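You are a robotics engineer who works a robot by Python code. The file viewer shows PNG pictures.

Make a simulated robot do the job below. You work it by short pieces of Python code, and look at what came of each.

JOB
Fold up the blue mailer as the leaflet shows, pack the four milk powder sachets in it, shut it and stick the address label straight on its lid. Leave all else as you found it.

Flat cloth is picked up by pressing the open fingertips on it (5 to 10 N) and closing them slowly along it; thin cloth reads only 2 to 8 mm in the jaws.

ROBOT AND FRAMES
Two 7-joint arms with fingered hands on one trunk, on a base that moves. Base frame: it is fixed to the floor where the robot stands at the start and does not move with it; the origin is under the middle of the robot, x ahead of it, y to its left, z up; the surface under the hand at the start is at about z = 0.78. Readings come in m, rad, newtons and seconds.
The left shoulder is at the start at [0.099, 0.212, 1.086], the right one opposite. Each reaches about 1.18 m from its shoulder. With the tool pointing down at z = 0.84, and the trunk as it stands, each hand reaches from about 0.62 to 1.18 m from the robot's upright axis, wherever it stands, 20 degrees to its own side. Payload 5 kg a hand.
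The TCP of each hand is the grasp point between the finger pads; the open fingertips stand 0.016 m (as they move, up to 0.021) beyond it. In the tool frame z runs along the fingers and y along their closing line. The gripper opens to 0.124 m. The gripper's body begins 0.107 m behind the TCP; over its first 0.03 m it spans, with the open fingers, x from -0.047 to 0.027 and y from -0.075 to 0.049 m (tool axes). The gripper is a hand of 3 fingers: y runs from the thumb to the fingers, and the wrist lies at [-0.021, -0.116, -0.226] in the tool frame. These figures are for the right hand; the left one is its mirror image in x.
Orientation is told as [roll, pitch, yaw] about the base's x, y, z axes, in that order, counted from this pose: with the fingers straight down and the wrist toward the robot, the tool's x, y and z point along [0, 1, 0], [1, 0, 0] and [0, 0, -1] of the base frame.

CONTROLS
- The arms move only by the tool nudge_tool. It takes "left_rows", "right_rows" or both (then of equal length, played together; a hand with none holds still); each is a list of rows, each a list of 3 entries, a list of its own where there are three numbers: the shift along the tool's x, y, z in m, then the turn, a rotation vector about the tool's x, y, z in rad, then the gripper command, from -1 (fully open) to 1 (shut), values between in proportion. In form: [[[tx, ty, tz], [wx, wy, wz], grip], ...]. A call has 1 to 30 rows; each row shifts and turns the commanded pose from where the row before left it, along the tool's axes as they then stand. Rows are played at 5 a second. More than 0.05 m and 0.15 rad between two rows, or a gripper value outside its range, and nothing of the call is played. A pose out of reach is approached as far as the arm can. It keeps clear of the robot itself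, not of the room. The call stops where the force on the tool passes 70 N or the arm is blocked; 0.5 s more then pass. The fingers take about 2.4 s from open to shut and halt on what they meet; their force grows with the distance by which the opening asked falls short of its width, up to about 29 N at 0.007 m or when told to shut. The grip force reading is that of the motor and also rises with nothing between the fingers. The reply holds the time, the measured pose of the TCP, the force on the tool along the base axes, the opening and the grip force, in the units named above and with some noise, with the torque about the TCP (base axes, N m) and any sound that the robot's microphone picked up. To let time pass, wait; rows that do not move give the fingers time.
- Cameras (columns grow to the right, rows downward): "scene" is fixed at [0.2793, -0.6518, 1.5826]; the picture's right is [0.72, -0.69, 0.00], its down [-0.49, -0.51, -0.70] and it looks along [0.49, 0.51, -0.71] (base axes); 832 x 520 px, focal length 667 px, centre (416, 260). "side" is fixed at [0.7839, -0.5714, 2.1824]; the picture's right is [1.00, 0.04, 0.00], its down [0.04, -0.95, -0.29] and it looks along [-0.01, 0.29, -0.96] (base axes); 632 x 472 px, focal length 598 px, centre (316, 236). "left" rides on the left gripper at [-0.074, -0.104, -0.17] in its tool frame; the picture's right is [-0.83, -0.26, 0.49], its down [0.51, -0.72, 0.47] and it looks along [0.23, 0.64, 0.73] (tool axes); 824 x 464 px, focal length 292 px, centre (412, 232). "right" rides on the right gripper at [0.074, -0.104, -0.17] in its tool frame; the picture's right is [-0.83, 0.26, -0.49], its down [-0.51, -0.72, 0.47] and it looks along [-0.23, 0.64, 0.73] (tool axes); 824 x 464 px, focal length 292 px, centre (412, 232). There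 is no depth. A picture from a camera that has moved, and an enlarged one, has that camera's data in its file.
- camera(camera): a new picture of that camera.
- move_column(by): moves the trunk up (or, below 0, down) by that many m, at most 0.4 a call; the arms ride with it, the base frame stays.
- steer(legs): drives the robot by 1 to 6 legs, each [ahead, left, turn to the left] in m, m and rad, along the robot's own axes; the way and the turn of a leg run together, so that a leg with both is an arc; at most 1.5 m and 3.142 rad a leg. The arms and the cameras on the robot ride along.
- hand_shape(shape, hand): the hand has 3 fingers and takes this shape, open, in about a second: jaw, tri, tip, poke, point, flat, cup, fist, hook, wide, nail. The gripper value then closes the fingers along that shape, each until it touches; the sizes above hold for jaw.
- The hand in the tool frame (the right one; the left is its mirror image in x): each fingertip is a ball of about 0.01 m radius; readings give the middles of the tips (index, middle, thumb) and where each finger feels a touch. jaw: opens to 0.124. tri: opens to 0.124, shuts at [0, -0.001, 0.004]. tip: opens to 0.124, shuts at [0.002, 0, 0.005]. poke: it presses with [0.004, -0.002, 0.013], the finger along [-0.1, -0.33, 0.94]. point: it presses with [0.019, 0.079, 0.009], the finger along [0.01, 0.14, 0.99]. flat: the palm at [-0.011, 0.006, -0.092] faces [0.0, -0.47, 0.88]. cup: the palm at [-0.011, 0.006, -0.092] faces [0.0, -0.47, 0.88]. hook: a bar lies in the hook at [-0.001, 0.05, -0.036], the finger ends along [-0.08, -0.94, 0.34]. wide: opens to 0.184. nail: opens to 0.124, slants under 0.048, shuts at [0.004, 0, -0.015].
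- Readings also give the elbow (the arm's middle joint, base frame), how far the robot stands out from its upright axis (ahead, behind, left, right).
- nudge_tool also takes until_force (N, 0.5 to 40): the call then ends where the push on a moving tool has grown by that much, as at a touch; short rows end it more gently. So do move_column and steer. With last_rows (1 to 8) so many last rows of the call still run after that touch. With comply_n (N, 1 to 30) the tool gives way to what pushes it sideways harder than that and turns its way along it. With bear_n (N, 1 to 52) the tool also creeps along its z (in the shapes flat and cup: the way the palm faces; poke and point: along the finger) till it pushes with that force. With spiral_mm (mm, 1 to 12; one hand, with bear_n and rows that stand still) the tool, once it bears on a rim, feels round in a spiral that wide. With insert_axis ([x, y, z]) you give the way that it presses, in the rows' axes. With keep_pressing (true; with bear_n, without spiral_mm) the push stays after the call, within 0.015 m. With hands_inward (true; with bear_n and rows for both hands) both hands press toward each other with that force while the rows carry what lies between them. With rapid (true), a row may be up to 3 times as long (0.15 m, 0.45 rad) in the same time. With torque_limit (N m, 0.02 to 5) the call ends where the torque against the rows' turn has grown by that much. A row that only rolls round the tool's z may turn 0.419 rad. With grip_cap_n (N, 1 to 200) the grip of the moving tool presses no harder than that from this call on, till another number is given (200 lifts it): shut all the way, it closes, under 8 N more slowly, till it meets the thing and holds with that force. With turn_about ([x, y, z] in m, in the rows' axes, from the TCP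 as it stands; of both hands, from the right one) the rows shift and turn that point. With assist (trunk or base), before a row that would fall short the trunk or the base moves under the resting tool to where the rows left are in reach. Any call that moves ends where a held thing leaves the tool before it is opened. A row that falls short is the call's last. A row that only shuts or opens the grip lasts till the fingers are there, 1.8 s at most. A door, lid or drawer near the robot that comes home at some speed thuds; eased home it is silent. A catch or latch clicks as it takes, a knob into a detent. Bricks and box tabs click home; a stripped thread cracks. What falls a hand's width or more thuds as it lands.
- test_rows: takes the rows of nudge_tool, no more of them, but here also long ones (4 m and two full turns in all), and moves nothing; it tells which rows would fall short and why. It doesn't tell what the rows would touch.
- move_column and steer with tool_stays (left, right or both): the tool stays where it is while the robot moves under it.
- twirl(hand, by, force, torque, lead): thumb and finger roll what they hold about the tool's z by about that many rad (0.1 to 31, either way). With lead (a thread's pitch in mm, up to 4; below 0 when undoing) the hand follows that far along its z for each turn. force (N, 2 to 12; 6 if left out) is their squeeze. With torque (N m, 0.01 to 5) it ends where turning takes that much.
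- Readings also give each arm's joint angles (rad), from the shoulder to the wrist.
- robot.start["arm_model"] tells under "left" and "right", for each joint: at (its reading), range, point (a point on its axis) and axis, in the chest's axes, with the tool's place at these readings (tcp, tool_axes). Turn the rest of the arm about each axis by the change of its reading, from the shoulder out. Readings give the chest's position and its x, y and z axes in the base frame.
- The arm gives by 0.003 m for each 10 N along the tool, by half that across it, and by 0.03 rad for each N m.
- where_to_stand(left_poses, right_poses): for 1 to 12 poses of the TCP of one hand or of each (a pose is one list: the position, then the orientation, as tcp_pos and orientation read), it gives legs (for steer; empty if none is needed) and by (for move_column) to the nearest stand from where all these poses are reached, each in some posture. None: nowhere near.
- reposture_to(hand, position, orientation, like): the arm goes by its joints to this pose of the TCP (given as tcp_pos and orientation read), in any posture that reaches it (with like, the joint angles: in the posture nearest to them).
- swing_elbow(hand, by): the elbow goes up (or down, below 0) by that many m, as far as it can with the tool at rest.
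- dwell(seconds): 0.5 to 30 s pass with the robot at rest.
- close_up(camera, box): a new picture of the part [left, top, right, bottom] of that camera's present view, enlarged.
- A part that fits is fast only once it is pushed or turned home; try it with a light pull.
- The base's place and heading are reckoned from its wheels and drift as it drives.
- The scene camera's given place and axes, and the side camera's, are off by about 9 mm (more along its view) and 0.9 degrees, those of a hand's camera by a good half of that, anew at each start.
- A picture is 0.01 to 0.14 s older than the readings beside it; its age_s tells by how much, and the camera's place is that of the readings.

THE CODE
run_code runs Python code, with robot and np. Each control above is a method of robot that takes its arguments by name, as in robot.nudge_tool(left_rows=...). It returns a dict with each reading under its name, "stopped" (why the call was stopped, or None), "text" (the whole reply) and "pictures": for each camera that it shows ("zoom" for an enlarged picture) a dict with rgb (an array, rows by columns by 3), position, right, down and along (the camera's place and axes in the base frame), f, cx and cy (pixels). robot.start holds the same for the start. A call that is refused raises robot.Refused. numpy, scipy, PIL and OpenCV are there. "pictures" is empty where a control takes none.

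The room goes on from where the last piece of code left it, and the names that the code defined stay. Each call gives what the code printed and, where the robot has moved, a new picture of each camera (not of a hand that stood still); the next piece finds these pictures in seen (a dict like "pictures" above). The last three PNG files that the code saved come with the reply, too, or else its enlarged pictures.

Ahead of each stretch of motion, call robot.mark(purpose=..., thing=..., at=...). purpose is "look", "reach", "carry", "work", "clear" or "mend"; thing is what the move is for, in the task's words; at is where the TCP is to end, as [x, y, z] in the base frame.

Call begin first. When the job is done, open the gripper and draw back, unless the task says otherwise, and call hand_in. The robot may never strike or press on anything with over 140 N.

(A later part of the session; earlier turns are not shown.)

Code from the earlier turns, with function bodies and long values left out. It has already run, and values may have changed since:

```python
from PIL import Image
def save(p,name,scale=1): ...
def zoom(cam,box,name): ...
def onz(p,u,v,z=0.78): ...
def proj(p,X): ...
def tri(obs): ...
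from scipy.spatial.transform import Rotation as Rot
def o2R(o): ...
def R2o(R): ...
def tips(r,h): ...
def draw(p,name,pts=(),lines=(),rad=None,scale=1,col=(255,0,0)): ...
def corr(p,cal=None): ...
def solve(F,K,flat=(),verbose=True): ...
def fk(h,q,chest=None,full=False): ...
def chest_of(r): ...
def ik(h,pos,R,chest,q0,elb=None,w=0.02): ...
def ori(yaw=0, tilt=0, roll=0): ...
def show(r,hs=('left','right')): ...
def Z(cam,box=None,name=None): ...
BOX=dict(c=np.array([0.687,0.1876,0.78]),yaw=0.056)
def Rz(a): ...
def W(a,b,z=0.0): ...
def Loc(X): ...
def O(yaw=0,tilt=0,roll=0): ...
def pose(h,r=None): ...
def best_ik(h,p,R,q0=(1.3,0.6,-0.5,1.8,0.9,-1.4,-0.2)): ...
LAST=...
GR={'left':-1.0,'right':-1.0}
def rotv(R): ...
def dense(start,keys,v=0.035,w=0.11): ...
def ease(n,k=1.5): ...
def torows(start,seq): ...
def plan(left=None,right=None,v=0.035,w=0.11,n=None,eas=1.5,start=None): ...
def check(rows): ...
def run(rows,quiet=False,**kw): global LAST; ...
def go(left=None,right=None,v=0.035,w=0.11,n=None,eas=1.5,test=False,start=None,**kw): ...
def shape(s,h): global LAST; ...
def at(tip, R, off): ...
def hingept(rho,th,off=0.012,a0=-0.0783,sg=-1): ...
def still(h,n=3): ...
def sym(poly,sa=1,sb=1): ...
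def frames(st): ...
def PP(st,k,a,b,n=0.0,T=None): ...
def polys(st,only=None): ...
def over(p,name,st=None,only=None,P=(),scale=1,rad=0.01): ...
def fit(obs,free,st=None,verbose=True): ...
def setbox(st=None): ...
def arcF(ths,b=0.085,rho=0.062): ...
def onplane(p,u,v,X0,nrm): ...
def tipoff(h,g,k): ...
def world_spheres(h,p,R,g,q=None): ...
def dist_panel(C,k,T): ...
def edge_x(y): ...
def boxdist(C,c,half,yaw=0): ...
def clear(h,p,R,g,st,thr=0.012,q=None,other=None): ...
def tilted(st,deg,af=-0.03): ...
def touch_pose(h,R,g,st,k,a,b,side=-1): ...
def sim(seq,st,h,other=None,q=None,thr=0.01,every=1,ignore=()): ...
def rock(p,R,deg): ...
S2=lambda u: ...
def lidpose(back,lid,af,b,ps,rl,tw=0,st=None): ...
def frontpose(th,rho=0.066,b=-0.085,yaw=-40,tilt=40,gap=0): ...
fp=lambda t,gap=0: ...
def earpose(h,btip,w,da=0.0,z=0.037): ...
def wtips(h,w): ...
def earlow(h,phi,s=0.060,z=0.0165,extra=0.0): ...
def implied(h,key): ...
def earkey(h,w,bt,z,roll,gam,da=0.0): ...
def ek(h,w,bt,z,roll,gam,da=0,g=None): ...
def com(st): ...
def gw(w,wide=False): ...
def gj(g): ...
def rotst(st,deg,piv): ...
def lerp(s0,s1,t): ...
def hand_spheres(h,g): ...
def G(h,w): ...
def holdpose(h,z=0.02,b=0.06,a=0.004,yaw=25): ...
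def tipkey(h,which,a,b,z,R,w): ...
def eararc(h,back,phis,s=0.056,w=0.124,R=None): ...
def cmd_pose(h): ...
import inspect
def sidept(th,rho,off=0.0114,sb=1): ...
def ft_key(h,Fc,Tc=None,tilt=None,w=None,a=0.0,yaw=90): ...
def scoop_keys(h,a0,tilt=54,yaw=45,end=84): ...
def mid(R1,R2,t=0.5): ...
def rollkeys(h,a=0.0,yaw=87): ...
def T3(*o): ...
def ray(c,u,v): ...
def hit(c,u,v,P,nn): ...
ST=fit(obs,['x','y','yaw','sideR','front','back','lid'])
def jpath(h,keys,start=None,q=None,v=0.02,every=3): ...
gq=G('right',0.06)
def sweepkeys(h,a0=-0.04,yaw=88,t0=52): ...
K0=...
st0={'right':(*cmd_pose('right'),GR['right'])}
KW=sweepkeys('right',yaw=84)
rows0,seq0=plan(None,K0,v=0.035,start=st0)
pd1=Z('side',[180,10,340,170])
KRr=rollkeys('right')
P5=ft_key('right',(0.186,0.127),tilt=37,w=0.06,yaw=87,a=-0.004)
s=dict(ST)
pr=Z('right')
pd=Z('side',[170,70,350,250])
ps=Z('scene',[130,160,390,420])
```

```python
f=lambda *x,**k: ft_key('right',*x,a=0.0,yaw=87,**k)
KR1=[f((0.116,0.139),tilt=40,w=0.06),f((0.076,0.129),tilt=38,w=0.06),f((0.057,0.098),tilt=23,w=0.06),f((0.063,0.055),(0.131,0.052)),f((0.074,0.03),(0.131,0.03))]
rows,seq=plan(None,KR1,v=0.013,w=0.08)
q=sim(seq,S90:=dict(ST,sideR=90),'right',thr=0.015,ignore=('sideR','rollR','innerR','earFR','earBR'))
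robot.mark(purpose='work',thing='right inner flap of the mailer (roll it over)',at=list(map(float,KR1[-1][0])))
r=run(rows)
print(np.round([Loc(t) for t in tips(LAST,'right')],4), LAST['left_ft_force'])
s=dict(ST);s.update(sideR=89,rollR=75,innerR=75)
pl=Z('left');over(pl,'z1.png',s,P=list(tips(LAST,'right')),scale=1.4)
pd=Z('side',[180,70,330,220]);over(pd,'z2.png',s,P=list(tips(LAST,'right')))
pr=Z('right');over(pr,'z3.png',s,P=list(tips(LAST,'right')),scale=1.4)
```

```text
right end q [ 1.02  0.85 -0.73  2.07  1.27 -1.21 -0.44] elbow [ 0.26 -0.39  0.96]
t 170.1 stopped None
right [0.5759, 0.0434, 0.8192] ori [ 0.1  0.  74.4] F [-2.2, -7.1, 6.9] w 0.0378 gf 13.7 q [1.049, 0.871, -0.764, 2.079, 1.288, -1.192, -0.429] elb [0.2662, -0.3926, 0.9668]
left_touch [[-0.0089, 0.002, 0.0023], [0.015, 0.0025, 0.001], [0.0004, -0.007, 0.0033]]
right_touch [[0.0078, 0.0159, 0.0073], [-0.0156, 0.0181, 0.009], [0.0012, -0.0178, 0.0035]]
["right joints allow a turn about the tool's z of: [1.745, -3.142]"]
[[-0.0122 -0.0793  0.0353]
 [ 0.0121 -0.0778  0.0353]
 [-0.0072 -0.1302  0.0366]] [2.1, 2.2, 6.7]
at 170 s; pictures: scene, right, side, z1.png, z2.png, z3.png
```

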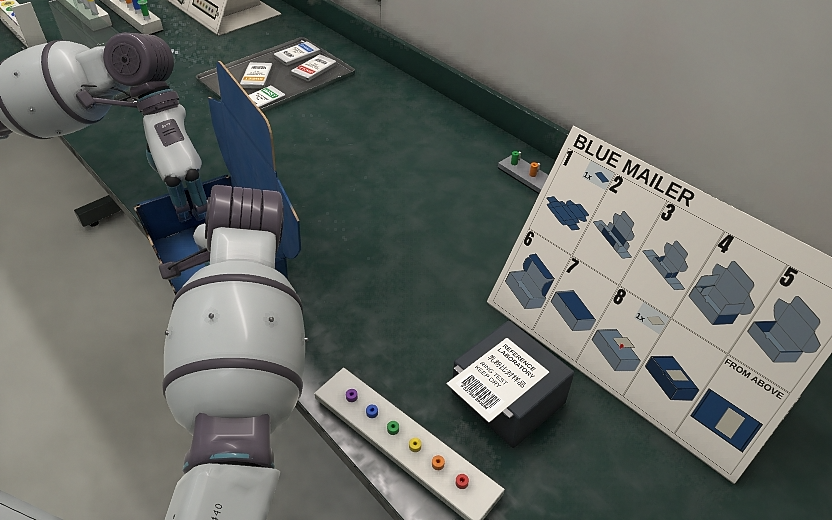

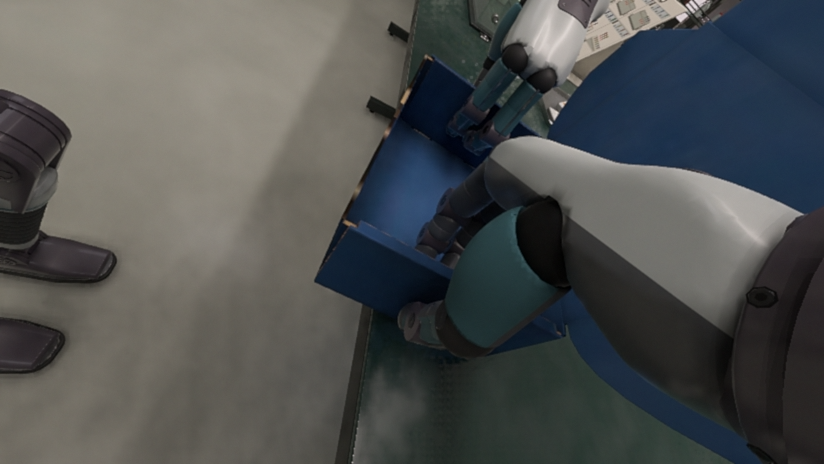

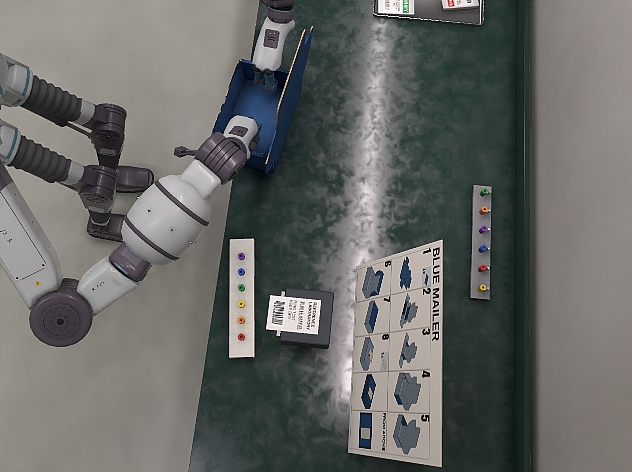

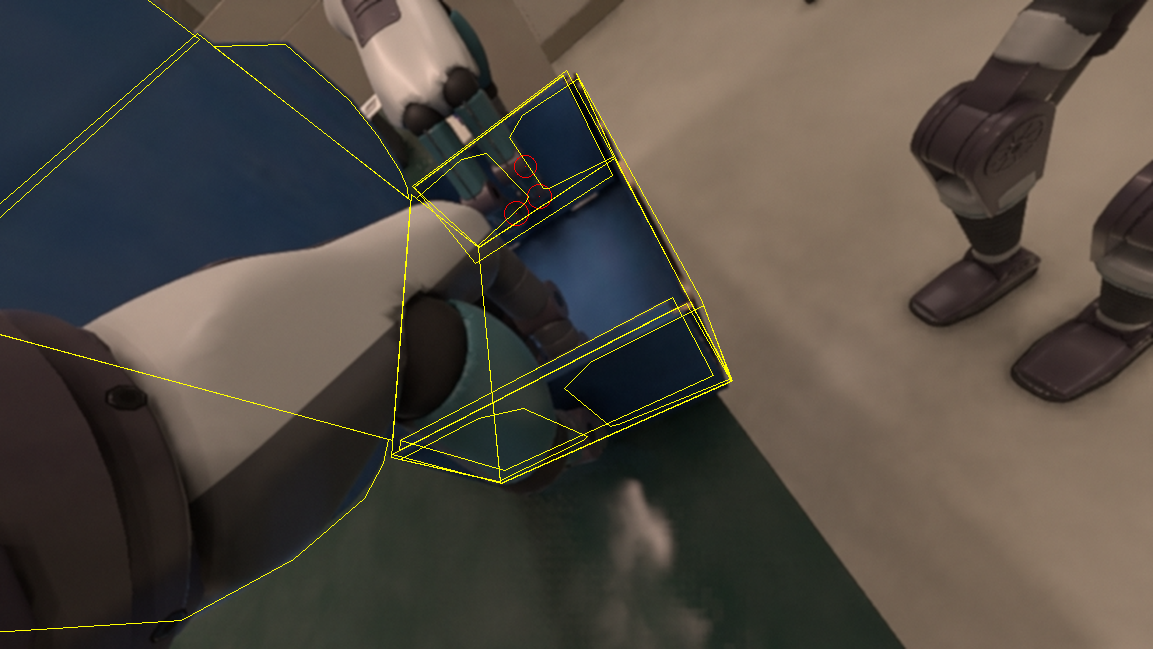

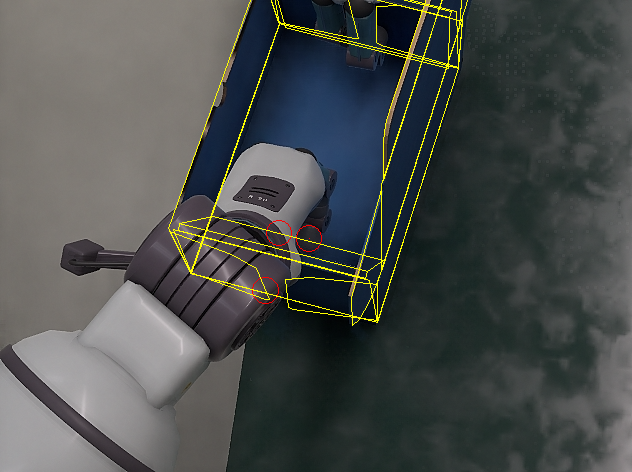

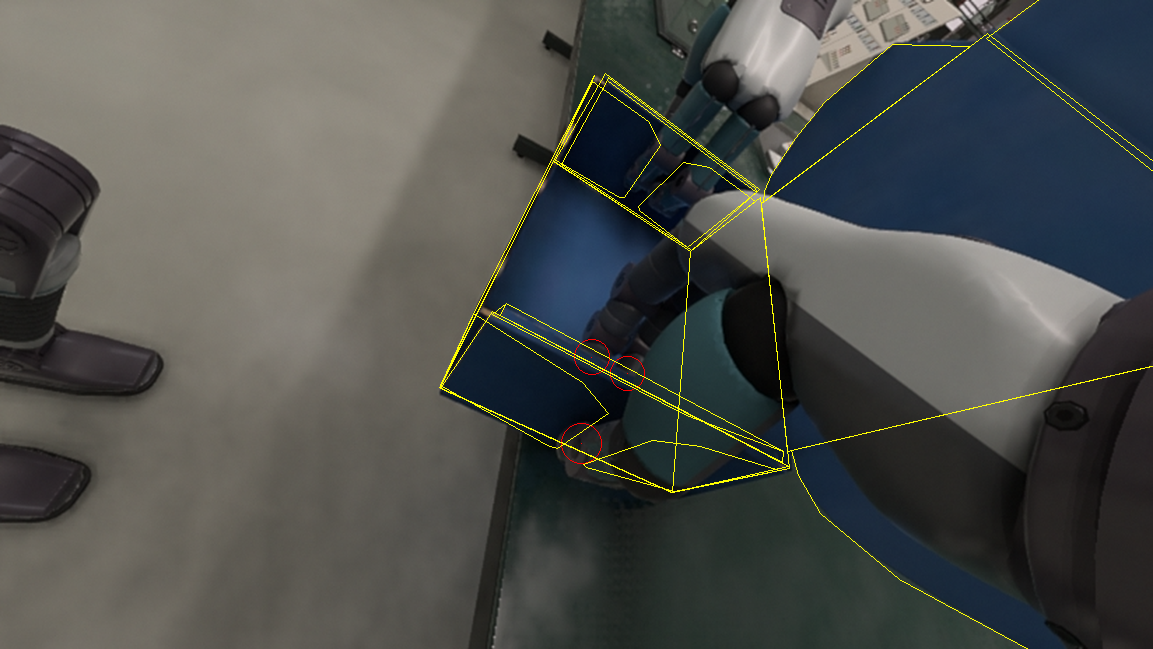

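```python
g0=GR['right']
rows={'right':[[[0,-0.0045,-0.002],[0,0,0],G('right',0.026)],[[0,-0.0045,-0.002],[0,0,0],G('right',0.014)],[[0,-0.003,-0.001],[0,0,0],1.0],[[0,-0.002,0],[0,0,0],1.0]]+[[[0,0,0],[0,0,0],1.0]]*3}
r=run(rows,grip_cap_n=200)
print(np.round([Loc(t) for t in tips(LAST,'right')],4), LAST['left_ft_force'])
pl=Z('left',[320,40,480,190],'z1.png')
pr=Z('right',[290,190,560,370],'z2.png')
```

```text
t 172.4 stopped None
right [0.5722, 0.0304, 0.8211] ori [ 0.1 -0.1 74.5] F [-0.6, -5.4, 0.3] w 0.0128 gf 28.8 q [1.035, 0.901, -0.749, 2.087, 1.314, -1.182, -0.45] elb [0.2584, -0.4006, 0.9773]
left_mean force [-0.05, 2.17, 7.16]
left_touch [[-0.0074, 0.0002, 0.0014], [0.0145, 0.0031, 0.0013], [0.0009, -0.0086, 0.0038]]
right_mean force [-0.64, -1.89, -0.31]
right_touch [[0.0078, 0.0054, 0.0024], [-0.0152, 0.0056, 0.0026], [0.0011, -0.0035, 0.0023]]
["right joints allow a turn about the tool's z of: [1.745, -3.142]"]
[[-0.0134 -0.1048  0.0384]
 [ 0.0097 -0.1036  0.0384]
 [-0.0065 -0.1296  0.0394]] [-0.1, 1.4, 7.0]
at 172 s; pictures: scene, right, side, z1.png, z2.png
```

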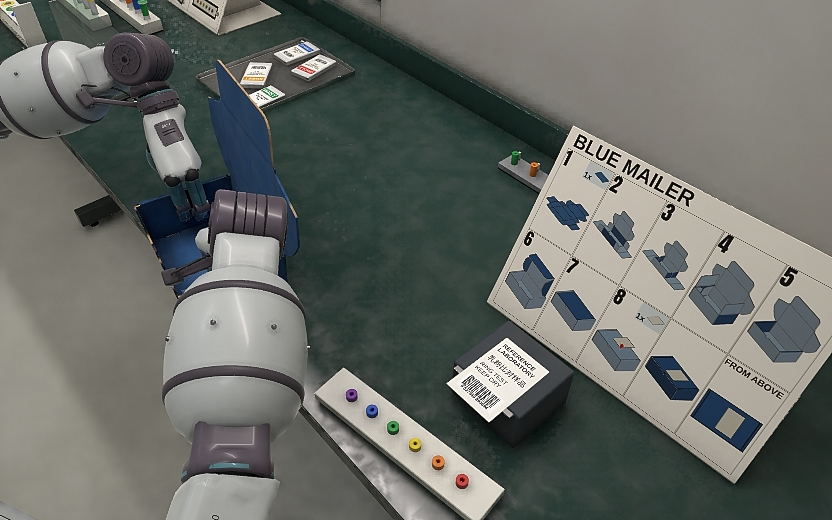

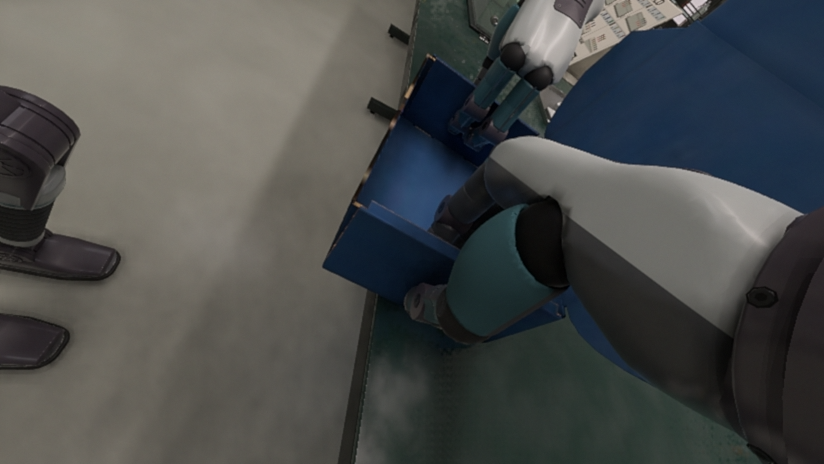

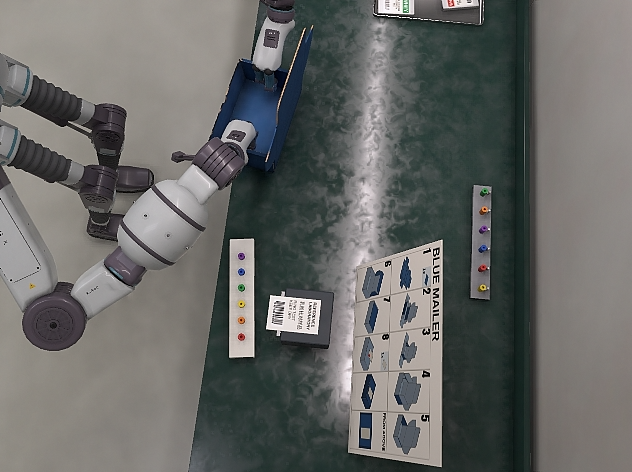

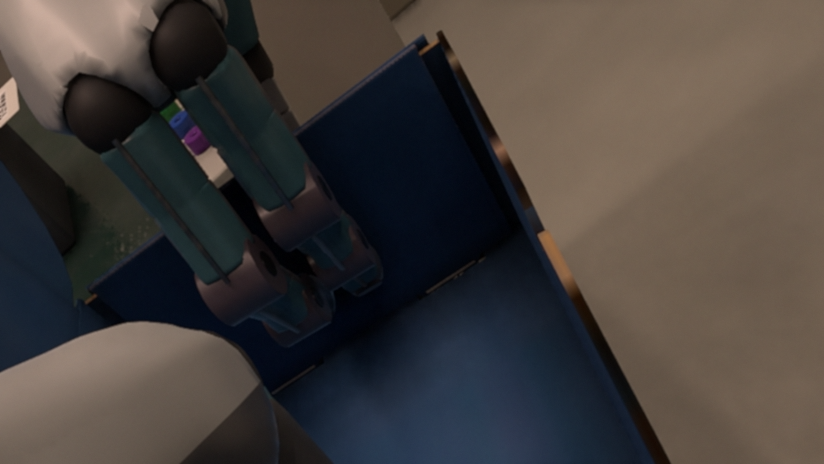

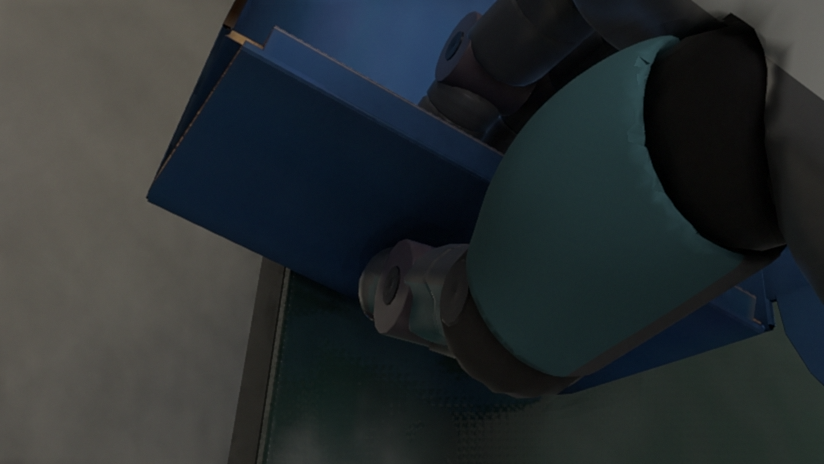

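```python
pl=Z('left',[365,115,425,175]);im=np.asarray(pl['rgb']).astype(float);Image.fromarray(np.clip(255*(im/255)**0.55,0,255).astype(np.uint8)).save('z1.png')
pt=Z('scene',[215,25,365,119],'z2.png')
pt2=Z('side',[370,0,490,60],'z3.png')
print(pt['f'],pt2['f'],pt2['rgb'].shape)
```

```text
3690.0 3151.2 (472, 632, 3)
at 172 s; pictures: z1.png, z2.png, z3.png
```

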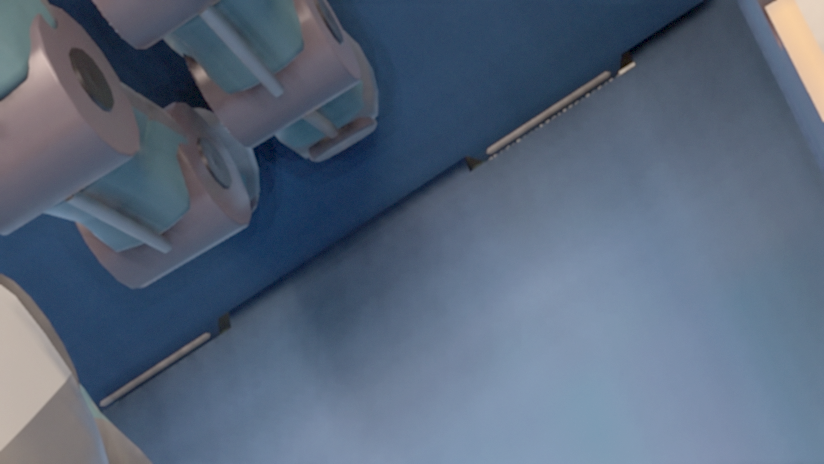

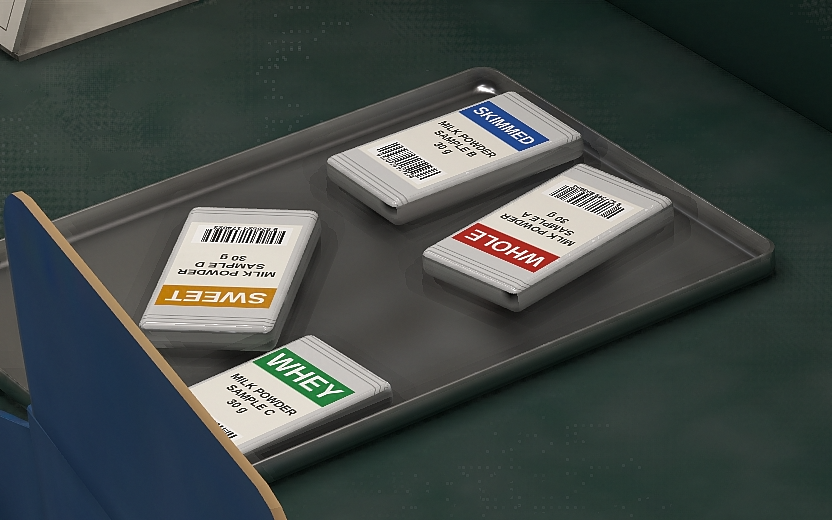

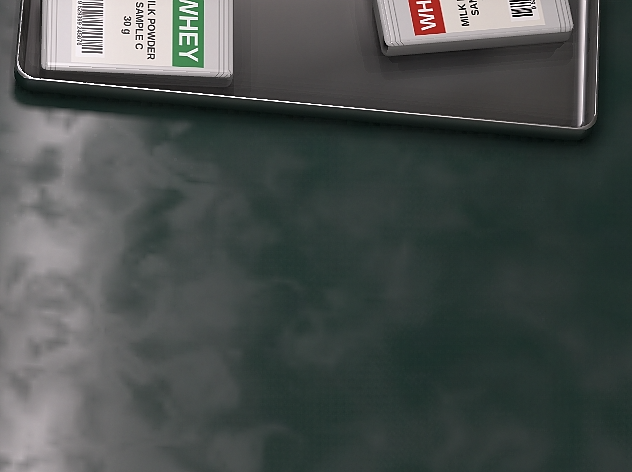

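```python
ST.update(sideR=89,rollR=90,innerR=91,earFR=90,earBR=90)
print('C fr',np.round(T3((pt,391,386),(pt2,233,77)),4))
print('A nr',np.round(T3((pt,516,294),(pt2,385,45)),4))
print('A fr',np.round(T3((pt,673,204),(pt2,572,30)),4))
print('tray far right rim',np.round(T3((pt,772,246),(pt2,591,124)),4))
SC={'B':[(327,163),(397,208),(583,137),(513,91)],'A':[(423,253),(516,294),(673,204),(583,164)],'D':[(139,325),(273,333),(319,212),(192,207)]}
SA={}
for k,v in SC.items():
    P=np.array([onz(corr(pt),*x,0.794) for x in v]);d=((P[3]-P[0])+(P[2]-P[1]))/2;e=((P[0]-P[1])+(P[3]-P[2]))/2
    SA[k]=(P.mean(0),np.degrees(np.arctan2(d[1],d[0])));print(k,np.round(P.mean(0),4),round(SA[k][1],1),round(np.linalg.norm(d),4),round(np.linalg.norm(e),4))
for x in[(313,335),(391,386)]: print('C',np.round(onz(corr(pt),*x,0.794),4))
for x in[(41,68),(233,77)]: print('C side',np.round(onz(corr(pt2),*x,0.794),4))
for x in[(18,0),(22,76),(300,104),(585,128),(597,110),(600,0)]: print('rim',np.round(onz(corr(pt2),*x,0.79),4))
for x in[(0,240),(478,68),(500,72),(772,246),(255,462)]: print('rim s',np.round(onz(corr(pt),*x,0.79),4))
```

```text
Traceback (most recent call last):
  File "code116", line 2, in <module>
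    print('C fr',np.round(T3((pt,391,386),(pt2,233,77)),4))
                          ~~^^^^^^^^^^^^^^^^^^^^^^^^^^^
  File "code100", line 5, in T3
    x=tri([(corr(p),u,v) for p,u,v in o]);x=x[0] if isinstance(x,tuple) else x;return x
  File "code5", line 14, in tri
    o,d=ray(p,u,v);M=np.eye(3)-np.outer(d,d);A+=M;b+=M@o
    ^^^
ValueError: too many values to unpack (expected 2)
at 172 s; pictures: none, as the robot has not moved
```

```python
def ray(c,u,v):
    d=np.array(c['along'])+np.array(c['right'])*(u-c['cx'])/c['f']+np.array(c['down'])*(v-c['cy'])/c['f'];return np.array(c['position'],float),d/np.linalg.norm(d)
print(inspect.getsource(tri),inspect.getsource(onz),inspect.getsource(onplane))
print('C fr',np.round(T3((pt,391,386),(pt2,233,77)),4))
print('A nr',np.round(T3((pt,516,294),(pt2,385,45)),4))
print('A fr',np.round(T3((pt,673,204),(pt2,572,30)),4))
print('tray far right rim',np.round(T3((pt,772,246),(pt2,591,124)),4))
SC={'B':[(327,163),(397,208),(583,137),(513,91)],'A':[(423,253),(516,294),(673,204),(583,164)],'D':[(139,325),(273,333),(319,212),(192,207)]}
SA={}
for k,v in SC.items():
    P=np.array([onz(corr(pt),*x,0.794) for x in v]);d=((P[3]-P[0])+(P[2]-P[1]))/2;e=((P[0]-P[1])+(P[3]-P[2]))/2
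    SA[k]=(P.mean(0),np.degrees(np.arctan2(d[1],d[0])));print(k,np.round(P.mean(0),4),round(SA[k][1],1),round(np.linalg.norm(d),4),round(np.linalg.norm(e),4))
for x in[(313,335),(391,386)]: print('C',np.round(onz(corr(pt),*x,0.794),4))
for x in[(41,68),(233,77)]: print('C side',np.round(onz(corr(pt2),*x,0.794),4))
for x in[(18,0),(22,76),(300,104),(585,128),(597,110),(600,0)]: print('rim',np.round(onz(corr(pt2),*x,0.79),4))
for x in[(0,240),(478,68),(500,72),(772,246),(255,462)]: print('rim s',np.round(onz(corr(pt),*x,0.79),4))
```

```text
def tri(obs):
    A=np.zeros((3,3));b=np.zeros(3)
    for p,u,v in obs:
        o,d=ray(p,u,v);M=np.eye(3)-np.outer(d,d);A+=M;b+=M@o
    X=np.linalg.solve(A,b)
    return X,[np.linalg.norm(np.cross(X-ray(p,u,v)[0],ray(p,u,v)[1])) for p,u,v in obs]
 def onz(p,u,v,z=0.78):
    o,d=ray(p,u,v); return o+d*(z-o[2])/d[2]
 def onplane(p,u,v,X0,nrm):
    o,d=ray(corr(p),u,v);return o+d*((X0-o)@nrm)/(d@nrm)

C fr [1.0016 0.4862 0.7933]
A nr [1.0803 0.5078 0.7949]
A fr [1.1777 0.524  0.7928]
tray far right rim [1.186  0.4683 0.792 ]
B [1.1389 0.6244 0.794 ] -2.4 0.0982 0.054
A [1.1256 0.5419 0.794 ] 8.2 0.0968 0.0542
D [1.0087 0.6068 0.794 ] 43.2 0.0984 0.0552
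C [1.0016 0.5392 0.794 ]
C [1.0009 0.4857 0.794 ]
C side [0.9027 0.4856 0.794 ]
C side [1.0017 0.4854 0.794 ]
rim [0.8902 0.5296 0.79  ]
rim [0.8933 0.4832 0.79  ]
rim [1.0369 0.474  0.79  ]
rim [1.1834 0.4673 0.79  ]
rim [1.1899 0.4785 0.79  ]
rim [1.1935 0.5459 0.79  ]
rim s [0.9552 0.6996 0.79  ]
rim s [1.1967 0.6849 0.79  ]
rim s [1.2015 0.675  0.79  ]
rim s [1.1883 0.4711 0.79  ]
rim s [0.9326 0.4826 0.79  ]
at 172 s; pictures: none, as the robot has not moved
```

```python
SA['C']=(np.array([0.952,0.5125,0.794]),0.0)
def chest_at(dx,dy,dz=0):
    c=chest_of(LAST);return tuple((np.array(x)+[dx,dy,dz]) if np.array(x).shape==(3,) else x for x in c)
for dx,dy in[(0.14,0.06),(0.18,0.06),(0.2,0.08),(0.22,0.08)]:
    ch=chest_at(dx,dy);print('robot',dx,dy+0.17)
    for k in'BA':
        c,ya=SA[k]
        for dz in(0.005,0.09):
            q,e,er,P=ik('left',c+[0,0,dz],ori(ya-90,0),ch,np.array([1.2,0.4,-0.6,0.8,1.4,-1.5,-0.9]))
            print('  ',k,dz,round(e,4),round(er,3),np.round(q,2),np.round(P[3],2))
poses=[[*map(float,SA[k][0]+[0,0,0.005]),*map(float,R2o(ori(SA[k][1]-90,0)))] for k in'ABCD']
print(robot.where_to_stand(left_poses=poses)['text'])
```

```text
robot 0.14 0.23
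   B 0.005 0.0565 0.159 [ 1.78  0.34 -0.67  0.16  1.35 -1.47 -1.92] [0.66 0.58 1.13]
   B 0.09 0.0482 0.136 [ 1.87  0.35 -0.68  0.16  1.34 -1.56 -1.87] [0.67 0.58 1.17]
   A 0.005 0.0254 0.071 [ 1.77  0.27 -0.64  0.16  1.35 -1.4  -1.71] [0.67 0.55 1.13]
   A 0.09 0.0167 0.047 [ 1.86  0.28 -0.65  0.16  1.34 -1.49 -1.65] [0.68 0.55 1.17]
robot 0.18 0.23
   B 0.005 0.0346 0.098 [ 1.77  0.36 -0.66  0.16  1.35 -1.53 -1.92] [0.7  0.59 1.13]
   B 0.09 0.0262 0.074 [ 1.86  0.36 -0.67  0.16  1.34 -1.63 -1.87] [0.7  0.59 1.17]
   A 0.005 0.0032 0.009 [ 1.76  0.29 -0.64  0.16  1.35 -1.46 -1.71] [0.71 0.56 1.12]
   A 0.09 0.0001 0.0 [ 1.74  0.37 -0.63  0.45  1.35 -1.57 -1.5 ] [0.69 0.6  1.12]
robot 0.2 0.25
   B 0.005 0.0203 0.057 [ 1.76  0.34 -0.66  0.16  1.35 -1.56 -1.91] [0.72 0.6  1.13]
   B 0.09 0.0117 0.033 [ 1.86  0.35 -0.66  0.16  1.34 -1.65 -1.85] [0.73 0.6  1.17]
   A 0.005 0.0 0.0 [ 1.6   0.38 -0.62  0.55  1.36 -1.49 -1.49] [0.69 0.62 1.06]
   A 0.09 0.0 0.0 [ 1.63  0.43 -0.6   0.7   1.36 -1.58 -1.36] [0.69 0.64 1.08]
robot 0.22 0.25
   B 0.005 0.0095 0.027 [ 1.76  0.35 -0.65  0.16  1.35 -1.59 -1.91] [0.74 0.6  1.13]
   B 0.09 0.0007 0.002 [ 1.84  0.36 -0.66  0.19  1.34 -1.69 -1.84] [0.74 0.61 1.16]
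   A 0.005 0.0 0.0 [ 1.52  0.44 -0.6   0.73  1.36 -1.51 -1.41] [0.69 0.65 1.03]
   A 0.09 0.0 0.0 [ 1.57  0.47 -0.58  0.84  1.37 -1.6  -1.3 ] [0.69 0.66 1.06]
legs: [[0.45, 0.075, 0.0]]
by: 0.0
at 172 s; pictures: scene, side
```

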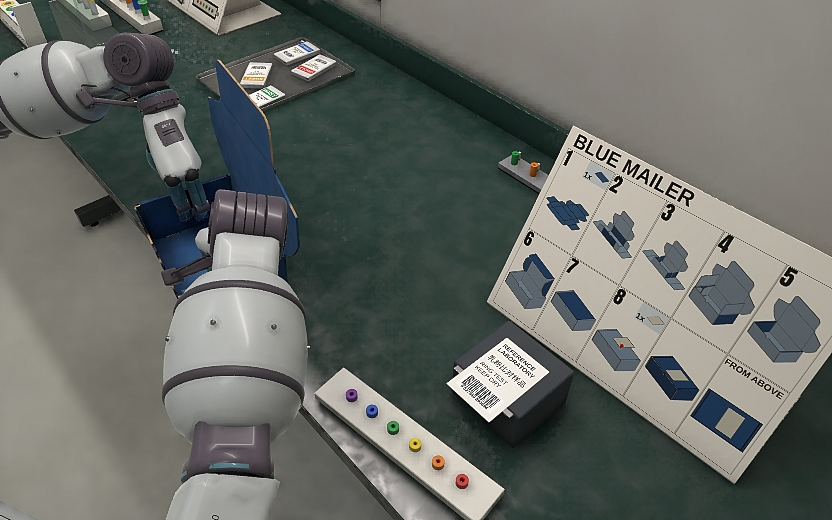

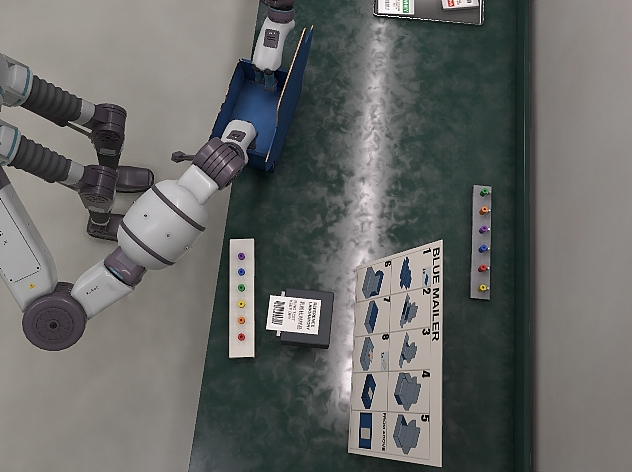

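```python
qL=np.array(LAST['left_joint angles']);qR=np.array(LAST['right_joint angles'])
BOX0=dict(BOX)
for dx,dy in[(0.27,0.06),(0.29,0.07)]:
    ch=chest_at(dx,dy);print('robot',dx,dy+0.17)
    for k in'BAC':
        c,ya=SA[k]
        for dz in(0.005,):
            q,e,er,P=ik('left',c+[0,0,dz],ori(ya-90,0),ch,qL)
            print('  ',k,dz,round(e,4),round(er,3),np.round(q,2),np.round(P[3],2))
    BOX['c']=np.array([0.6035+dx-0.019,0.143+dy,0.78]);BOX['yaw']=np.radians(-3)
    for nm,h,p,R in[('place','left',W(0,0,0.02),O(0,0)),('holdL','left',W(0.095,0.03,0.27),O(0,0,-35)),('holdR','right',W(0.095,-0.03,0.285),O(0,0,35)),
        ('wingR0','right',W(0.06,-0.165,0.17),O(0,0,70)),('wingR1','right',W(-0.01,-0.09,0.17),O(0,0,70)),('wingL0','left',W(0.06,0.165,0.17),O(0,0,-70)),
        ('tuck90','right',W(0.035,-0.03,0.228),Rz(BOX['yaw'])@Rot.from_euler('y',-85,degrees=True).as_matrix()@ori(0,0,35)),('nut','right',W(0.07,-0.02,0.19),O(0,0,15)),
        ('wallL','left',W(-0.045,0.116,0.05),O(-90,0)),('label','right',np.array([0.682,-0.355,0.855]),ori(-3,65)),('stick','right',W(-0.045,0,0.11),O(0,55))]:
        q,e,er,P=ik(h,p,R,ch,qL if h=='left' else qR)
        print('  ',nm,round(e,4),round(er,3),np.round(q,2),'elb',np.round(P[3],2),'wr',np.round(P[5],2))
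BOX.update(BOX0)
```

```text
robot 0.27 0.23
   B 0.005 0.0001 0.0 [ 1.56  0.53 -0.65  0.61  1.45 -1.65 -1.7 ] [0.73 0.66 1.06]
   A 0.005 0.0 0.0 [ 1.4   0.57 -0.61  0.99  1.44 -1.5  -1.31] [0.69 0.68 1.  ]
   C 0.005 0.0 0.0 [ 1.06  0.8  -0.53  1.61  1.53 -1.5  -1.13] [0.56 0.77 0.96]
   place 0.0 0.0 [ 0.72  0.15 -0.64  2.17 -0.1  -1.73  0.59] elb [0.48 0.49 0.78] wr [0.74 0.23 1.03]
   holdL 0.0 0.0 [ 1.05  0.12 -0.22  2.14  0.59 -1.79  0.78] elb [0.63 0.49 0.85] wr [0.84 0.38 1.22]
   holdR 0.0 0.0 [ 1.14  0.53 -0.38  2.2   0.81 -1.59  1.11] elb [ 0.63 -0.21  0.92] wr [0.82 0.03 1.24]
   wingR0 0.0 0.0 [ 0.48  0.75 -0.02  2.08  1.49 -0.77  0.7 ] elb [ 0.37 -0.31  0.88] wr [ 0.78 -0.18  1.01]
   wingR1 0.0 0.0 [ 0.38  0.48  0.05  2.28  1.2  -0.96  0.8 ] elb [ 0.33 -0.2   0.81] wr [ 0.71 -0.1   1.01]
   wingL0 0.0 0.0 [ 0.61  0.34  0.1   2.03  1.3  -1.2   0.6 ] elb [0.43 0.61 0.79] wr [0.82 0.59 1.01]
   tuck90 0.0 0.0 [ 0.45  0.6  -0.48  2.2   1.    0.37 -0.49] elb [ 0.36 -0.24  0.83] wr [0.7  0.03 0.91]
   nut 0.0 0.0 [ 1.09  0.44 -0.54  2.22  0.5  -1.79  0.97] elb [ 0.62 -0.17  0.89] wr [0.8  0.11 1.18]
   wallL 0.0 0.0 [ 0.98  0.71 -0.64  2.07  1.35 -1.45 -0.7 ] elb [0.55 0.74 0.92] wr [0.84 0.44 1.06]
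   label 0.0 0.0 [-0.59  0.66  0.55  2.02  0.75  0.59  0.11] elb [ 0.03 -0.29  1.03] wr [ 0.43 -0.36  0.85]
   stick 0.0 0.0 [ 0.56  0.53 -1.03  2.36 -1.14 -1.26  1.22] elb [ 0.39 -0.2   0.81] wr [0.56 0.2  0.92]
robot 0.29 0.24000000000000002
   B 0.005 0.0 0.0 [ 1.48  0.58 -0.63  0.79  1.47 -1.65 -1.61] [0.72 0.7  1.03]
   A 0.005 0.0 0.0 [ 1.35  0.6  -0.6   1.1   1.44 -1.5  -1.25] [0.69 0.7  0.99]
   C 0.005 0.0 0.0 [ 1.03  0.81 -0.52  1.68  1.53 -1.48 -1.1 ] [0.57 0.79 0.96]
   place 0.0 0.0 [ 0.72  0.15 -0.64  2.17 -0.1  -1.73  0.59] elb [0.5  0.5  0.78] wr [0.76 0.24 1.03]
   holdL 0.0 0.0 [ 1.05  0.12 -0.22  2.14  0.59 -1.79  0.78] elb [0.65 0.5  0.85] wr [0.86 0.39 1.22]
   holdR 0.0 0.0 [ 1.14  0.53 -0.38  2.2   0.81 -1.59  1.11] elb [ 0.65 -0.2   0.92] wr [0.84 0.04 1.24]
   wingR0 0.0 0.0 [ 0.48  0.75 -0.02  2.08  1.49 -0.77  0.7 ] elb [ 0.39 -0.3   0.88] wr [ 0.8  -0.17  1.01]
   wingR1 0.0 0.0 [ 0.38  0.48  0.05  2.28  1.2  -0.96  0.8 ] elb [ 0.35 -0.19  0.81] wr [ 0.73 -0.09  1.01]
   wingL0 0.0 0.0 [ 0.61  0.34  0.1   2.03  1.3  -1.2   0.6 ] elb [0.45 0.62 0.79] wr [0.84 0.6  1.01]
   tuck90 0.0 0.0 [ 0.45  0.6  -0.48  2.2   1.    0.37 -0.49] elb [ 0.38 -0.23  0.83] wr [0.72 0.04 0.91]
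   nut 0.0 0.0 [ 1.09  0.44 -0.54  2.22  0.5  -1.79  0.97] elb [ 0.64 -0.16  0.89] wr [0.82 0.12 1.18]
   wallL 0.0 0.0 [ 0.98  0.71 -0.64  2.07  1.35 -1.45 -0.7 ] elb [0.57 0.75 0.92] wr [0.86 0.45 1.06]
   label 0.0 0.0 [-0.63  0.65  0.58  2.01  0.73  0.63  0.16] elb [ 0.04 -0.28  1.04] wr [ 0.43 -0.36  0.85]
   stick 0.0 0.0 [ 0.56  0.53 -1.03  2.36 -1.14 -1.26  1.22] elb [ 0.41 -0.19  0.81] wr [0.58 0.21 0.92]
at 172 s; pictures: none, as the robot has not moved
```

```python
pc=Z('scene',[30,0,190,110],'z1.png')
DX=np.array([0.28,0.06,0])
_chest_of=chest_of
def with_shift(d,f):
    global chest_of
    c0=_chest_of(LAST);chest_of=lambda r:(c0[0]+d,c0[1])
    try: return f()
    finally: chest_of=_chest_of
Sp=dict(ST);Sp.update(x=ST['x']+DX[0]-0.019,y=ST['y']+DX[1],yaw=-3)
pL,RL=pose('left')
hovD=(SA['D'][0]+[0,0,0.10],ori(SA['D'][1]-90,0),G('left',0.075))
KL=[(pL+[0,0,0.012],RL,G('left',0.04)),(pL+[0,0.002,0.075],RL,G('left',0.05)),(pL+[0.02,0.13,0.085],mid(RL,hovD[1],0.4),G('left',0.07)),(hovD[0]-DX,hovD[1],hovD[2])]
rowsL,seqL=plan(KL,None,v=0.035,start={'left':(*cmd_pose('left'),GR['left'])})
q0=sim(seqL,ST,'left',thr=0.02)
def cyc():
    q=q0;setbox(Sp);cur=hovD
    for k in'DCAB':
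        c,ya=SA[k];R=ori(ya-90,0);g=G('left',0.056)
        K=[(c+[0,0,0.09],R,g),(c+[0,0,0.004],R,g),(c+[0,0,0.09],R,g),(W(-0.02,0.24,0.135),mid(R,O(0,0),0.65),g),(W(-0.005,0.03,0.125),O(0,0),g),(W(-0.005,0,0.02),O(0,0),g),(W(-0.005,0.03,0.125),O(0,0),g),(W(-0.02,0.24,0.135),O(-30,0),g)]
        rows,seq=plan(K,None,v=0.045,start={'left':cur});cur=K[-1];mn={}
        for p,R_,g_ in seq['left']:
            q,e,er,P=ik('left',p,R_,chest_of(LAST),q)
            for kk,v in clear('left',p,R_,g_,Sp,0.04,q).items():
                if kk.split('-')[0] in('forearm','elbow','wrist','cam') or kk.split('-')[1] not in('table','tray','base'): mn[kk]=min(mn.get(kk,99),v)
            if e>0.002: print('ikerr',e)
        print(k,np.round(q,2),np.round(P[3],2),dict(sorted(mn.items(),key=lambda x:x[1])))
    setbox(ST)
with_shift(DX,cyc)
```

```text
left 0 [0.625 0.257 0.818]  {'midT-innerL': 1, 'idxT-innerL': 2, 'thbT-sideL': 3, 'thbT-earFL': 4, 'midT-earBL': 6, 'thb-sideL': 6, 'thb-earFL': 7, 'idxT-earFL': 7, 'midT-sideL': 7, 'idxT-sideL': 8, 'thbT-innerL': 8, 'thbT-earBL': 9, 'thb-rollL': 12, 'thb-innerL': 12, 'idx-innerL': 13, 'thb-earBL': 15, 'idxT-earBL': 16, 'midT-earFL': 17, 'idx-earFL': 17, 'idx-sideL': 18, 'thbT-rollL': 19, 'mid-innerL': 19}
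left 1 [0.625 0.257 0.825]  {'midT-innerL': 11, 'thbT-sideL': 12, 'idxT-innerL': 12, 'thb-sideL': 13, 'thbT-earFL': 14, 'thb-earFL': 15, 'midT-earBL': 15, 'idxT-earFL': 17, 'midT-sideL': 17, 'thb-rollL': 17, 'thbT-earBL': 18, 'idxT-sideL': 18, 'thbT-innerL': 18, 'idx-innerL': 19, 'thb-innerL': 20}
left 2 [0.625 0.258 0.846]  {'midT-innerL': 16, 'idxT-innerL': 17, 'thbT-sideL': 18, 'thb-sideL': 18, 'thb-rollL': 19, 'thbT-earFL': 20}
left end q [ 1.02  0.93 -0.34  1.71  1.33 -1.32 -0.47] elbow [0.25 0.76 0.99]
D [ 0.83  0.9  -0.34  2.31  0.95 -1.41  0.26] [0.49 0.81 0.96] {'elbow-table': -17, 'forearm-case': -2, 'mid-back': 11, 'mid-lid': 14, 'thb-front': 16, 'midT-back': 21, 'mid-wingL': 22, 'midT-lid': 24, 'thbT-front': 25, 'midT-sideL': 30, 'idx-back': 30, 'midT-wingL': 31, 'midT-rollL': 31, 'midT-innerL': 31, 'idxT-sideL': 32, 'idx-lid': 32, 'idxT-back': 32, 'idxT-rollL': 33, 'idxT-innerL': 33, 'thbT-sideL': 33, 'thbT-rollL': 33, 'thbT-innerL': 33, 'palm-lid': 33, 'idxT-lid': 35, 'midT-earBL': 39, 'palm-tuck': 40}
C [ 0.8   0.85 -0.29  2.31  0.94 -1.46  0.23] [0.49 0.79 0.94] {'elbow-table': -25, 'forearm-case': -5, 'mid-back': 11, 'mid-lid': 13, 'thb-front': 16, 'midT-back': 21, 'mid-wingL': 22, 'thbT-front': 24, 'midT-lid': 25, 'idx-back': 30, 'midT-wingL': 31, 'idx-lid': 31, 'idxT-sideL': 32, 'idxT-rollL': 32, 'idxT-innerL': 32, 'midT-sideL': 32, 'midT-rollL': 32, 'midT-innerL': 32, 'idxT-back': 32, 'thbT-sideL': 33, 'thbT-rollL': 33, 'thbT-innerL': 33, 'palm-lid': 33, 'idxT-lid': 36, 'palm-tuck': 40}
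A [ 0.77  0.77 -0.22  2.31  0.91 -1.53  0.18] [0.48 0.77 0.91] {'elbow-table': -31, 'mid-back': 11, 'mid-lid': 12, 'thb-front': 16, 'elbow-case': 17, 'midT-back': 21, 'mid-wingL': 22, 'thbT-front': 24, 'midT-lid': 25, 'idx-back': 30, 'midT-wingL': 31, 'idxT-sideL': 31, 'idx-lid': 31, 'idxT-rollL': 32, 'idxT-innerL': 32, 'midT-sideL': 32, 'midT-rollL': 32, 'midT-innerL': 32, 'idxT-back': 32, 'thbT-sideL': 33, 'thbT-rollL': 33, 'thbT-innerL': 33, 'palm-lid': 33, 'forearm-case': 35, 'idxT-lid': 36, 'forearm-table': 36, 'palm-tuck': 40}
B [ 0.75  0.68 -0.15  2.31  0.88 -1.61  0.11] [0.48 0.74 0.88] {'elbow-table': -37, 'mid-back': 11, 'mid-lid': 13, 'thb-front': 16, 'midT-back': 21, 'mid-wingL': 22, 'elbow-case': 23, 'thbT-front': 24, 'midT-lid': 25, 'forearm-table': 26, 'forearm-case': 30, 'midT-sideL': 30, 'idx-back': 30, 'midT-wingL': 31, 'midT-rollL': 31, 'idx-lid': 31, 'idxT-sideL': 32, 'midT-innerL': 32, 'idxT-back': 32, 'idxT-rollL': 33, 'idxT-innerL': 33, 'thbT-sideL': 33, 'thbT-rollL': 33, 'thbT-innerL': 33, 'palm-lid': 33, 'idxT-lid': 36, 'midT-earBL': 39, 'palm-tuck': 40}
at 172 s; pictures: z1.png
```

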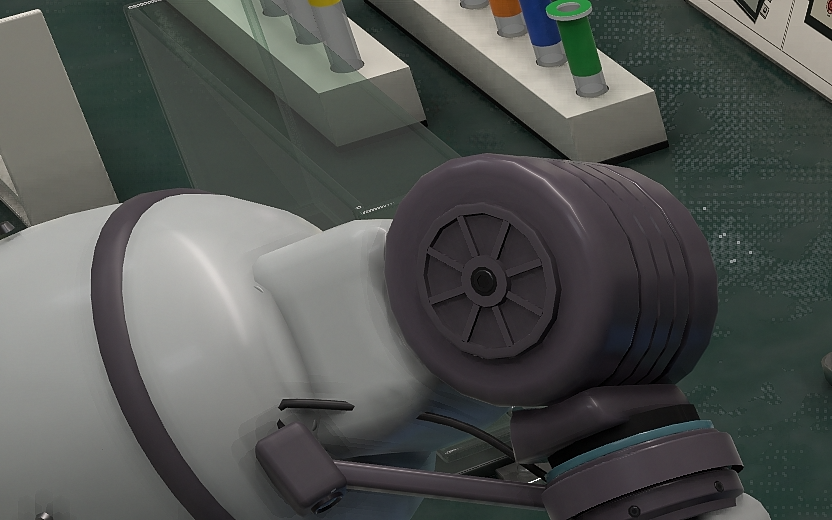

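```python
def cyc(q,cur,Sp,verbose=True):
    setbox(Sp);Rp=O(-83,0)
    for k in'DCAB':
        c,ya=SA[k];R=ori(ya-90,0);g=G('left',0.056)
        K=[(c+[0,0,0.09],R,g),(c+[0,0,0.004],R,g),(c+[0,0,0.09],R,g),(W(0.0,0.24,0.125),mid(R,Rp,0.8),g),(W(0.003,0.06,0.125),Rp,g),(W(0.006,0.035,0.02),Rp,g),(W(0.003,0.06,0.125),Rp,g),(W(0.0,0.24,0.125),Rp,g)]
        rows,seq=plan(K,None,v=0.045,start={'left':cur});cur=K[-1];mn={};qm=9
        for p,R_,g_ in seq['left']:
            q,e,er,P=ik('left',p,R_,chest_of(LAST),q);qm=min(qm,q[3])
            for kk,v in clear('left',p,R_,g_,Sp,0.04,q).items():
                if kk.split('-')[0] in('forearm','elbow','wrist','cam','flange','palm'): mn[kk]=min(mn.get(kk,99),v)
            if e>0.002: print('ikerr',round(e,3),end=' ')
        print('  ',k,np.round(q,2),np.round(P[3],2),round(qm,2),dict(sorted(mn.items(),key=lambda x:x[1])))
    setbox(ST)
for d in[(0.28,0.06,0),(0.29,0.0,0),(0.30,0.0,0.05),(0.31,-0.04,0.05)]:
    print(d);D=np.array(d)-[0.24*d[2],0,0]
    Sp=dict(ST);Sp.update(x=ST['x']+d[0]-0.019,y=ST['y']+d[1],yaw=-3)
    with_shift(D,lambda:cyc(q0,hovD,Sp))
```

```text
(0.28, 0.06, 0)
   D [ 1.03  0.86 -0.46  2.    1.54 -1.51 -0.74] [0.55 0.79 0.97] 1.64 {'forearm-case': 1, 'elbow-case': 20, 'wrist-wingL': 24, 'wrist-lid': 30, 'wrist-tuck': 31, 'flange-lid': 35, 'flange-wingL': 35, 'elbow-table': 38, 'palm-lid': 39, 'flange-tuck': 39}
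   C [ 1.03  0.86 -0.46  2.    1.54 -1.51 -0.74] [0.55 0.79 0.97] 1.64 {'forearm-case': 2, 'elbow-case': 21, 'wrist-wingL': 25, 'wrist-tuck': 31, 'wrist-lid': 31, 'flange-lid': 35, 'flange-wingL': 35, 'elbow-table': 37, 'palm-lid': 39, 'flange-tuck': 39}
   A [ 1.03  0.86 -0.46  2.    1.54 -1.51 -0.74] [0.55 0.79 0.97] 1.04 {'elbow-case': 21, 'wrist-wingL': 26, 'wrist-tuck': 31, 'wrist-lid': 31, 'flange-lid': 35, 'flange-wingL': 35, 'palm-wingL': 36, 'elbow-table': 37, 'forearm-case': 39, 'flange-tuck': 39, 'palm-lid': 39}
   B [ 1.03  0.86 -0.46  2.    1.54 -1.51 -0.74] [0.55 0.79 0.97] 0.69 {'elbow-case': 21, 'wrist-wingL': 24, 'wrist-lid': 30, 'wrist-tuck': 31, 'flange-lid': 35, 'flange-wingL': 35, 'elbow-table': 36, 'palm-lid': 39}
(0.29, 0.0, 0)
   D [ 1.03  0.86 -0.46  2.    1.54 -1.51 -0.74] [0.56 0.73 0.97] 1.59 {'forearm-case': 7, 'wrist-wingL': 24, 'wrist-lid': 30, 'wrist-tuck': 31, 'flange-lid': 35, 'flange-wingL': 35, 'elbow-table': 36, 'palm-lid': 39, 'flange-tuck': 39}
   C [ 1.03  0.85 -0.45  2.    1.53 -1.52 -0.74] [0.56 0.73 0.97] 1.61 {'forearm-case': 15, 'wrist-wingL': 24, 'wrist-lid': 30, 'wrist-tuck': 31, 'flange-lid': 35, 'flange-wingL': 35, 'elbow-table': 35, 'palm-lid': 39, 'flange-tuck': 39}
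   A [ 1.03  0.85 -0.45  2.    1.53 -1.52 -0.74] [0.56 0.73 0.97] 1.0 {'wrist-wingL': 24, 'wrist-lid': 30, 'wrist-tuck': 31, 'flange-lid': 35, 'flange-wingL': 35, 'elbow-table': 35, 'flange-tuck': 39, 'palm-lid': 39}
   B [ 1.03  0.85 -0.45  2.    1.53 -1.52 -0.74] [0.56 0.73 0.97] 0.57 {'wrist-wingL': 24, 'wrist-lid': 30, 'wrist-tuck': 31, 'flange-lid': 35, 'flange-wingL': 35, 'elbow-table': 35, 'flange-tuck': 39, 'palm-lid': 39}
(0.3, 0.0, 0.05)
   D [ 0.99  0.83 -0.49  1.93  1.49 -1.46 -0.82] [0.55 0.72 1.01] 1.53 {'forearm-case': 20, 'wrist-wingL': 25, 'wrist-lid': 30, 'wrist-tuck': 31, 'flange-lid': 35, 'flange-wingL': 35, 'palm-lid': 39, 'flange-tuck': 39}
   C [ 0.98  0.83 -0.48  1.93  1.48 -1.47 -0.82] [0.55 0.72 1.  ] 1.55 {'wrist-wingL': 25, 'wrist-lid': 30, 'forearm-case': 31, 'wrist-tuck': 31, 'flange-lid': 35, 'flange-wingL': 35, 'palm-lid': 39, 'flange-tuck': 39}
   A [ 0.98  0.83 -0.48  1.93  1.48 -1.47 -0.82] [0.55 0.72 1.  ] 0.91 {'wrist-wingL': 25, 'wrist-lid': 30, 'wrist-tuck': 31, 'flange-lid': 35, 'flange-wingL': 35, 'flange-tuck': 39, 'palm-lid': 39}
   B [ 0.98  0.83 -0.47  1.93  1.48 -1.47 -0.82] [0.55 0.72 1.  ] 0.38 {'wrist-wingL': 24, 'wrist-lid': 30, 'wrist-tuck': 31, 'flange-lid': 35, 'flange-wingL': 35, 'palm-lid': 39, 'flange-tuck': 40}
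(0.31, -0.04, 0.05)
   D [ 0.98  0.83 -0.48  1.93  1.48 -1.47 -0.82] [0.56 0.68 1.  ] 1.49 {'forearm-case': 24, 'wrist-wingL': 25, 'wrist-lid': 30, 'wrist-tuck': 31, 'flange-lid': 35, 'flange-wingL': 35, 'palm-lid': 39, 'flange-tuck': 39}
   C [ 0.98  0.82 -0.47  1.93  1.48 -1.48 -0.82] [0.56 0.68 1.  ] 1.53 {'wrist-wingL': 25, 'wrist-lid': 30, 'wrist-tuck': 31, 'flange-lid': 35, 'flange-wingL': 35, 'forearm-case': 39, 'palm-lid': 39, 'flange-tuck': 39}
   A [ 0.98  0.82 -0.47  1.93  1.48 -1.48 -0.82] [0.56 0.68 1.  ] 0.88 {'wrist-wingL': 24, 'wrist-lid': 30, 'wrist-tuck': 31, 'flange-lid': 35, 'flange-wingL': 35, 'palm-lid': 39, 'flange-tuck': 40}
   B [ 0.98  0.82 -0.47  1.93  1.48 -1.48 -0.82] [0.56 0.68 1.  ] 0.16 {'wrist-wingL': 24, 'wrist-lid': 30, 'wrist-tuck': 31, 'flange-lid': 35, 'flange-wingL': 35, 'flange-tuck': 39, 'palm-lid': 39}
at 172 s; pictures: none, as the robot has not moved
```

```python
robot.mark(purpose='clear',thing='left side wall of the mailer',at=list(map(float,pL+[0,0,0.075])))
g=G('left',0.045)
r=run({'left':[[[0,0,-0.003],[0,0,0],g],[[0,0,-0.002],[0,0,0],g],[[0,0,-0.002],[0,0,0],g],[[0,0,-0.006],[0,0,0],g],[[0,0,-0.012],[0,0,0],g]]})
print(LAST['right_ft_force'])
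pr=Z('right',[380,40,560,190]);im=np.asarray(pr['rgb']).astype(float);Image.fromarray(np.clip(255*(im/255)**0.6,0,255).astype(np.uint8)).save('z1.png')
ps=Z('scene',[120,150,270,260],'z2.png')
```

```text
t 174.7 stopped None
left [0.6238, 0.2556, 0.8427] ori [ -0.4  -0.1 -99. ] F [-0.3, -0.2, -0.2] w 0.0439 gf 0.1 q [1.141, 0.613, -0.672, 1.843, 1.433, -1.541, -0.867] elb [0.3442, 0.6389, 0.9294]
right_touch [[0.0093, 0.0048, 0.0025], [-0.0154, 0.0061, 0.003], [0.0012, -0.0043, 0.0018]]
["left joints allow a turn about the tool's z of: [2.618, -2.967]"]
[-0.3, 0.4, -0.4]
at 175 s; pictures: scene, left, side, z1.png, z2.png
```

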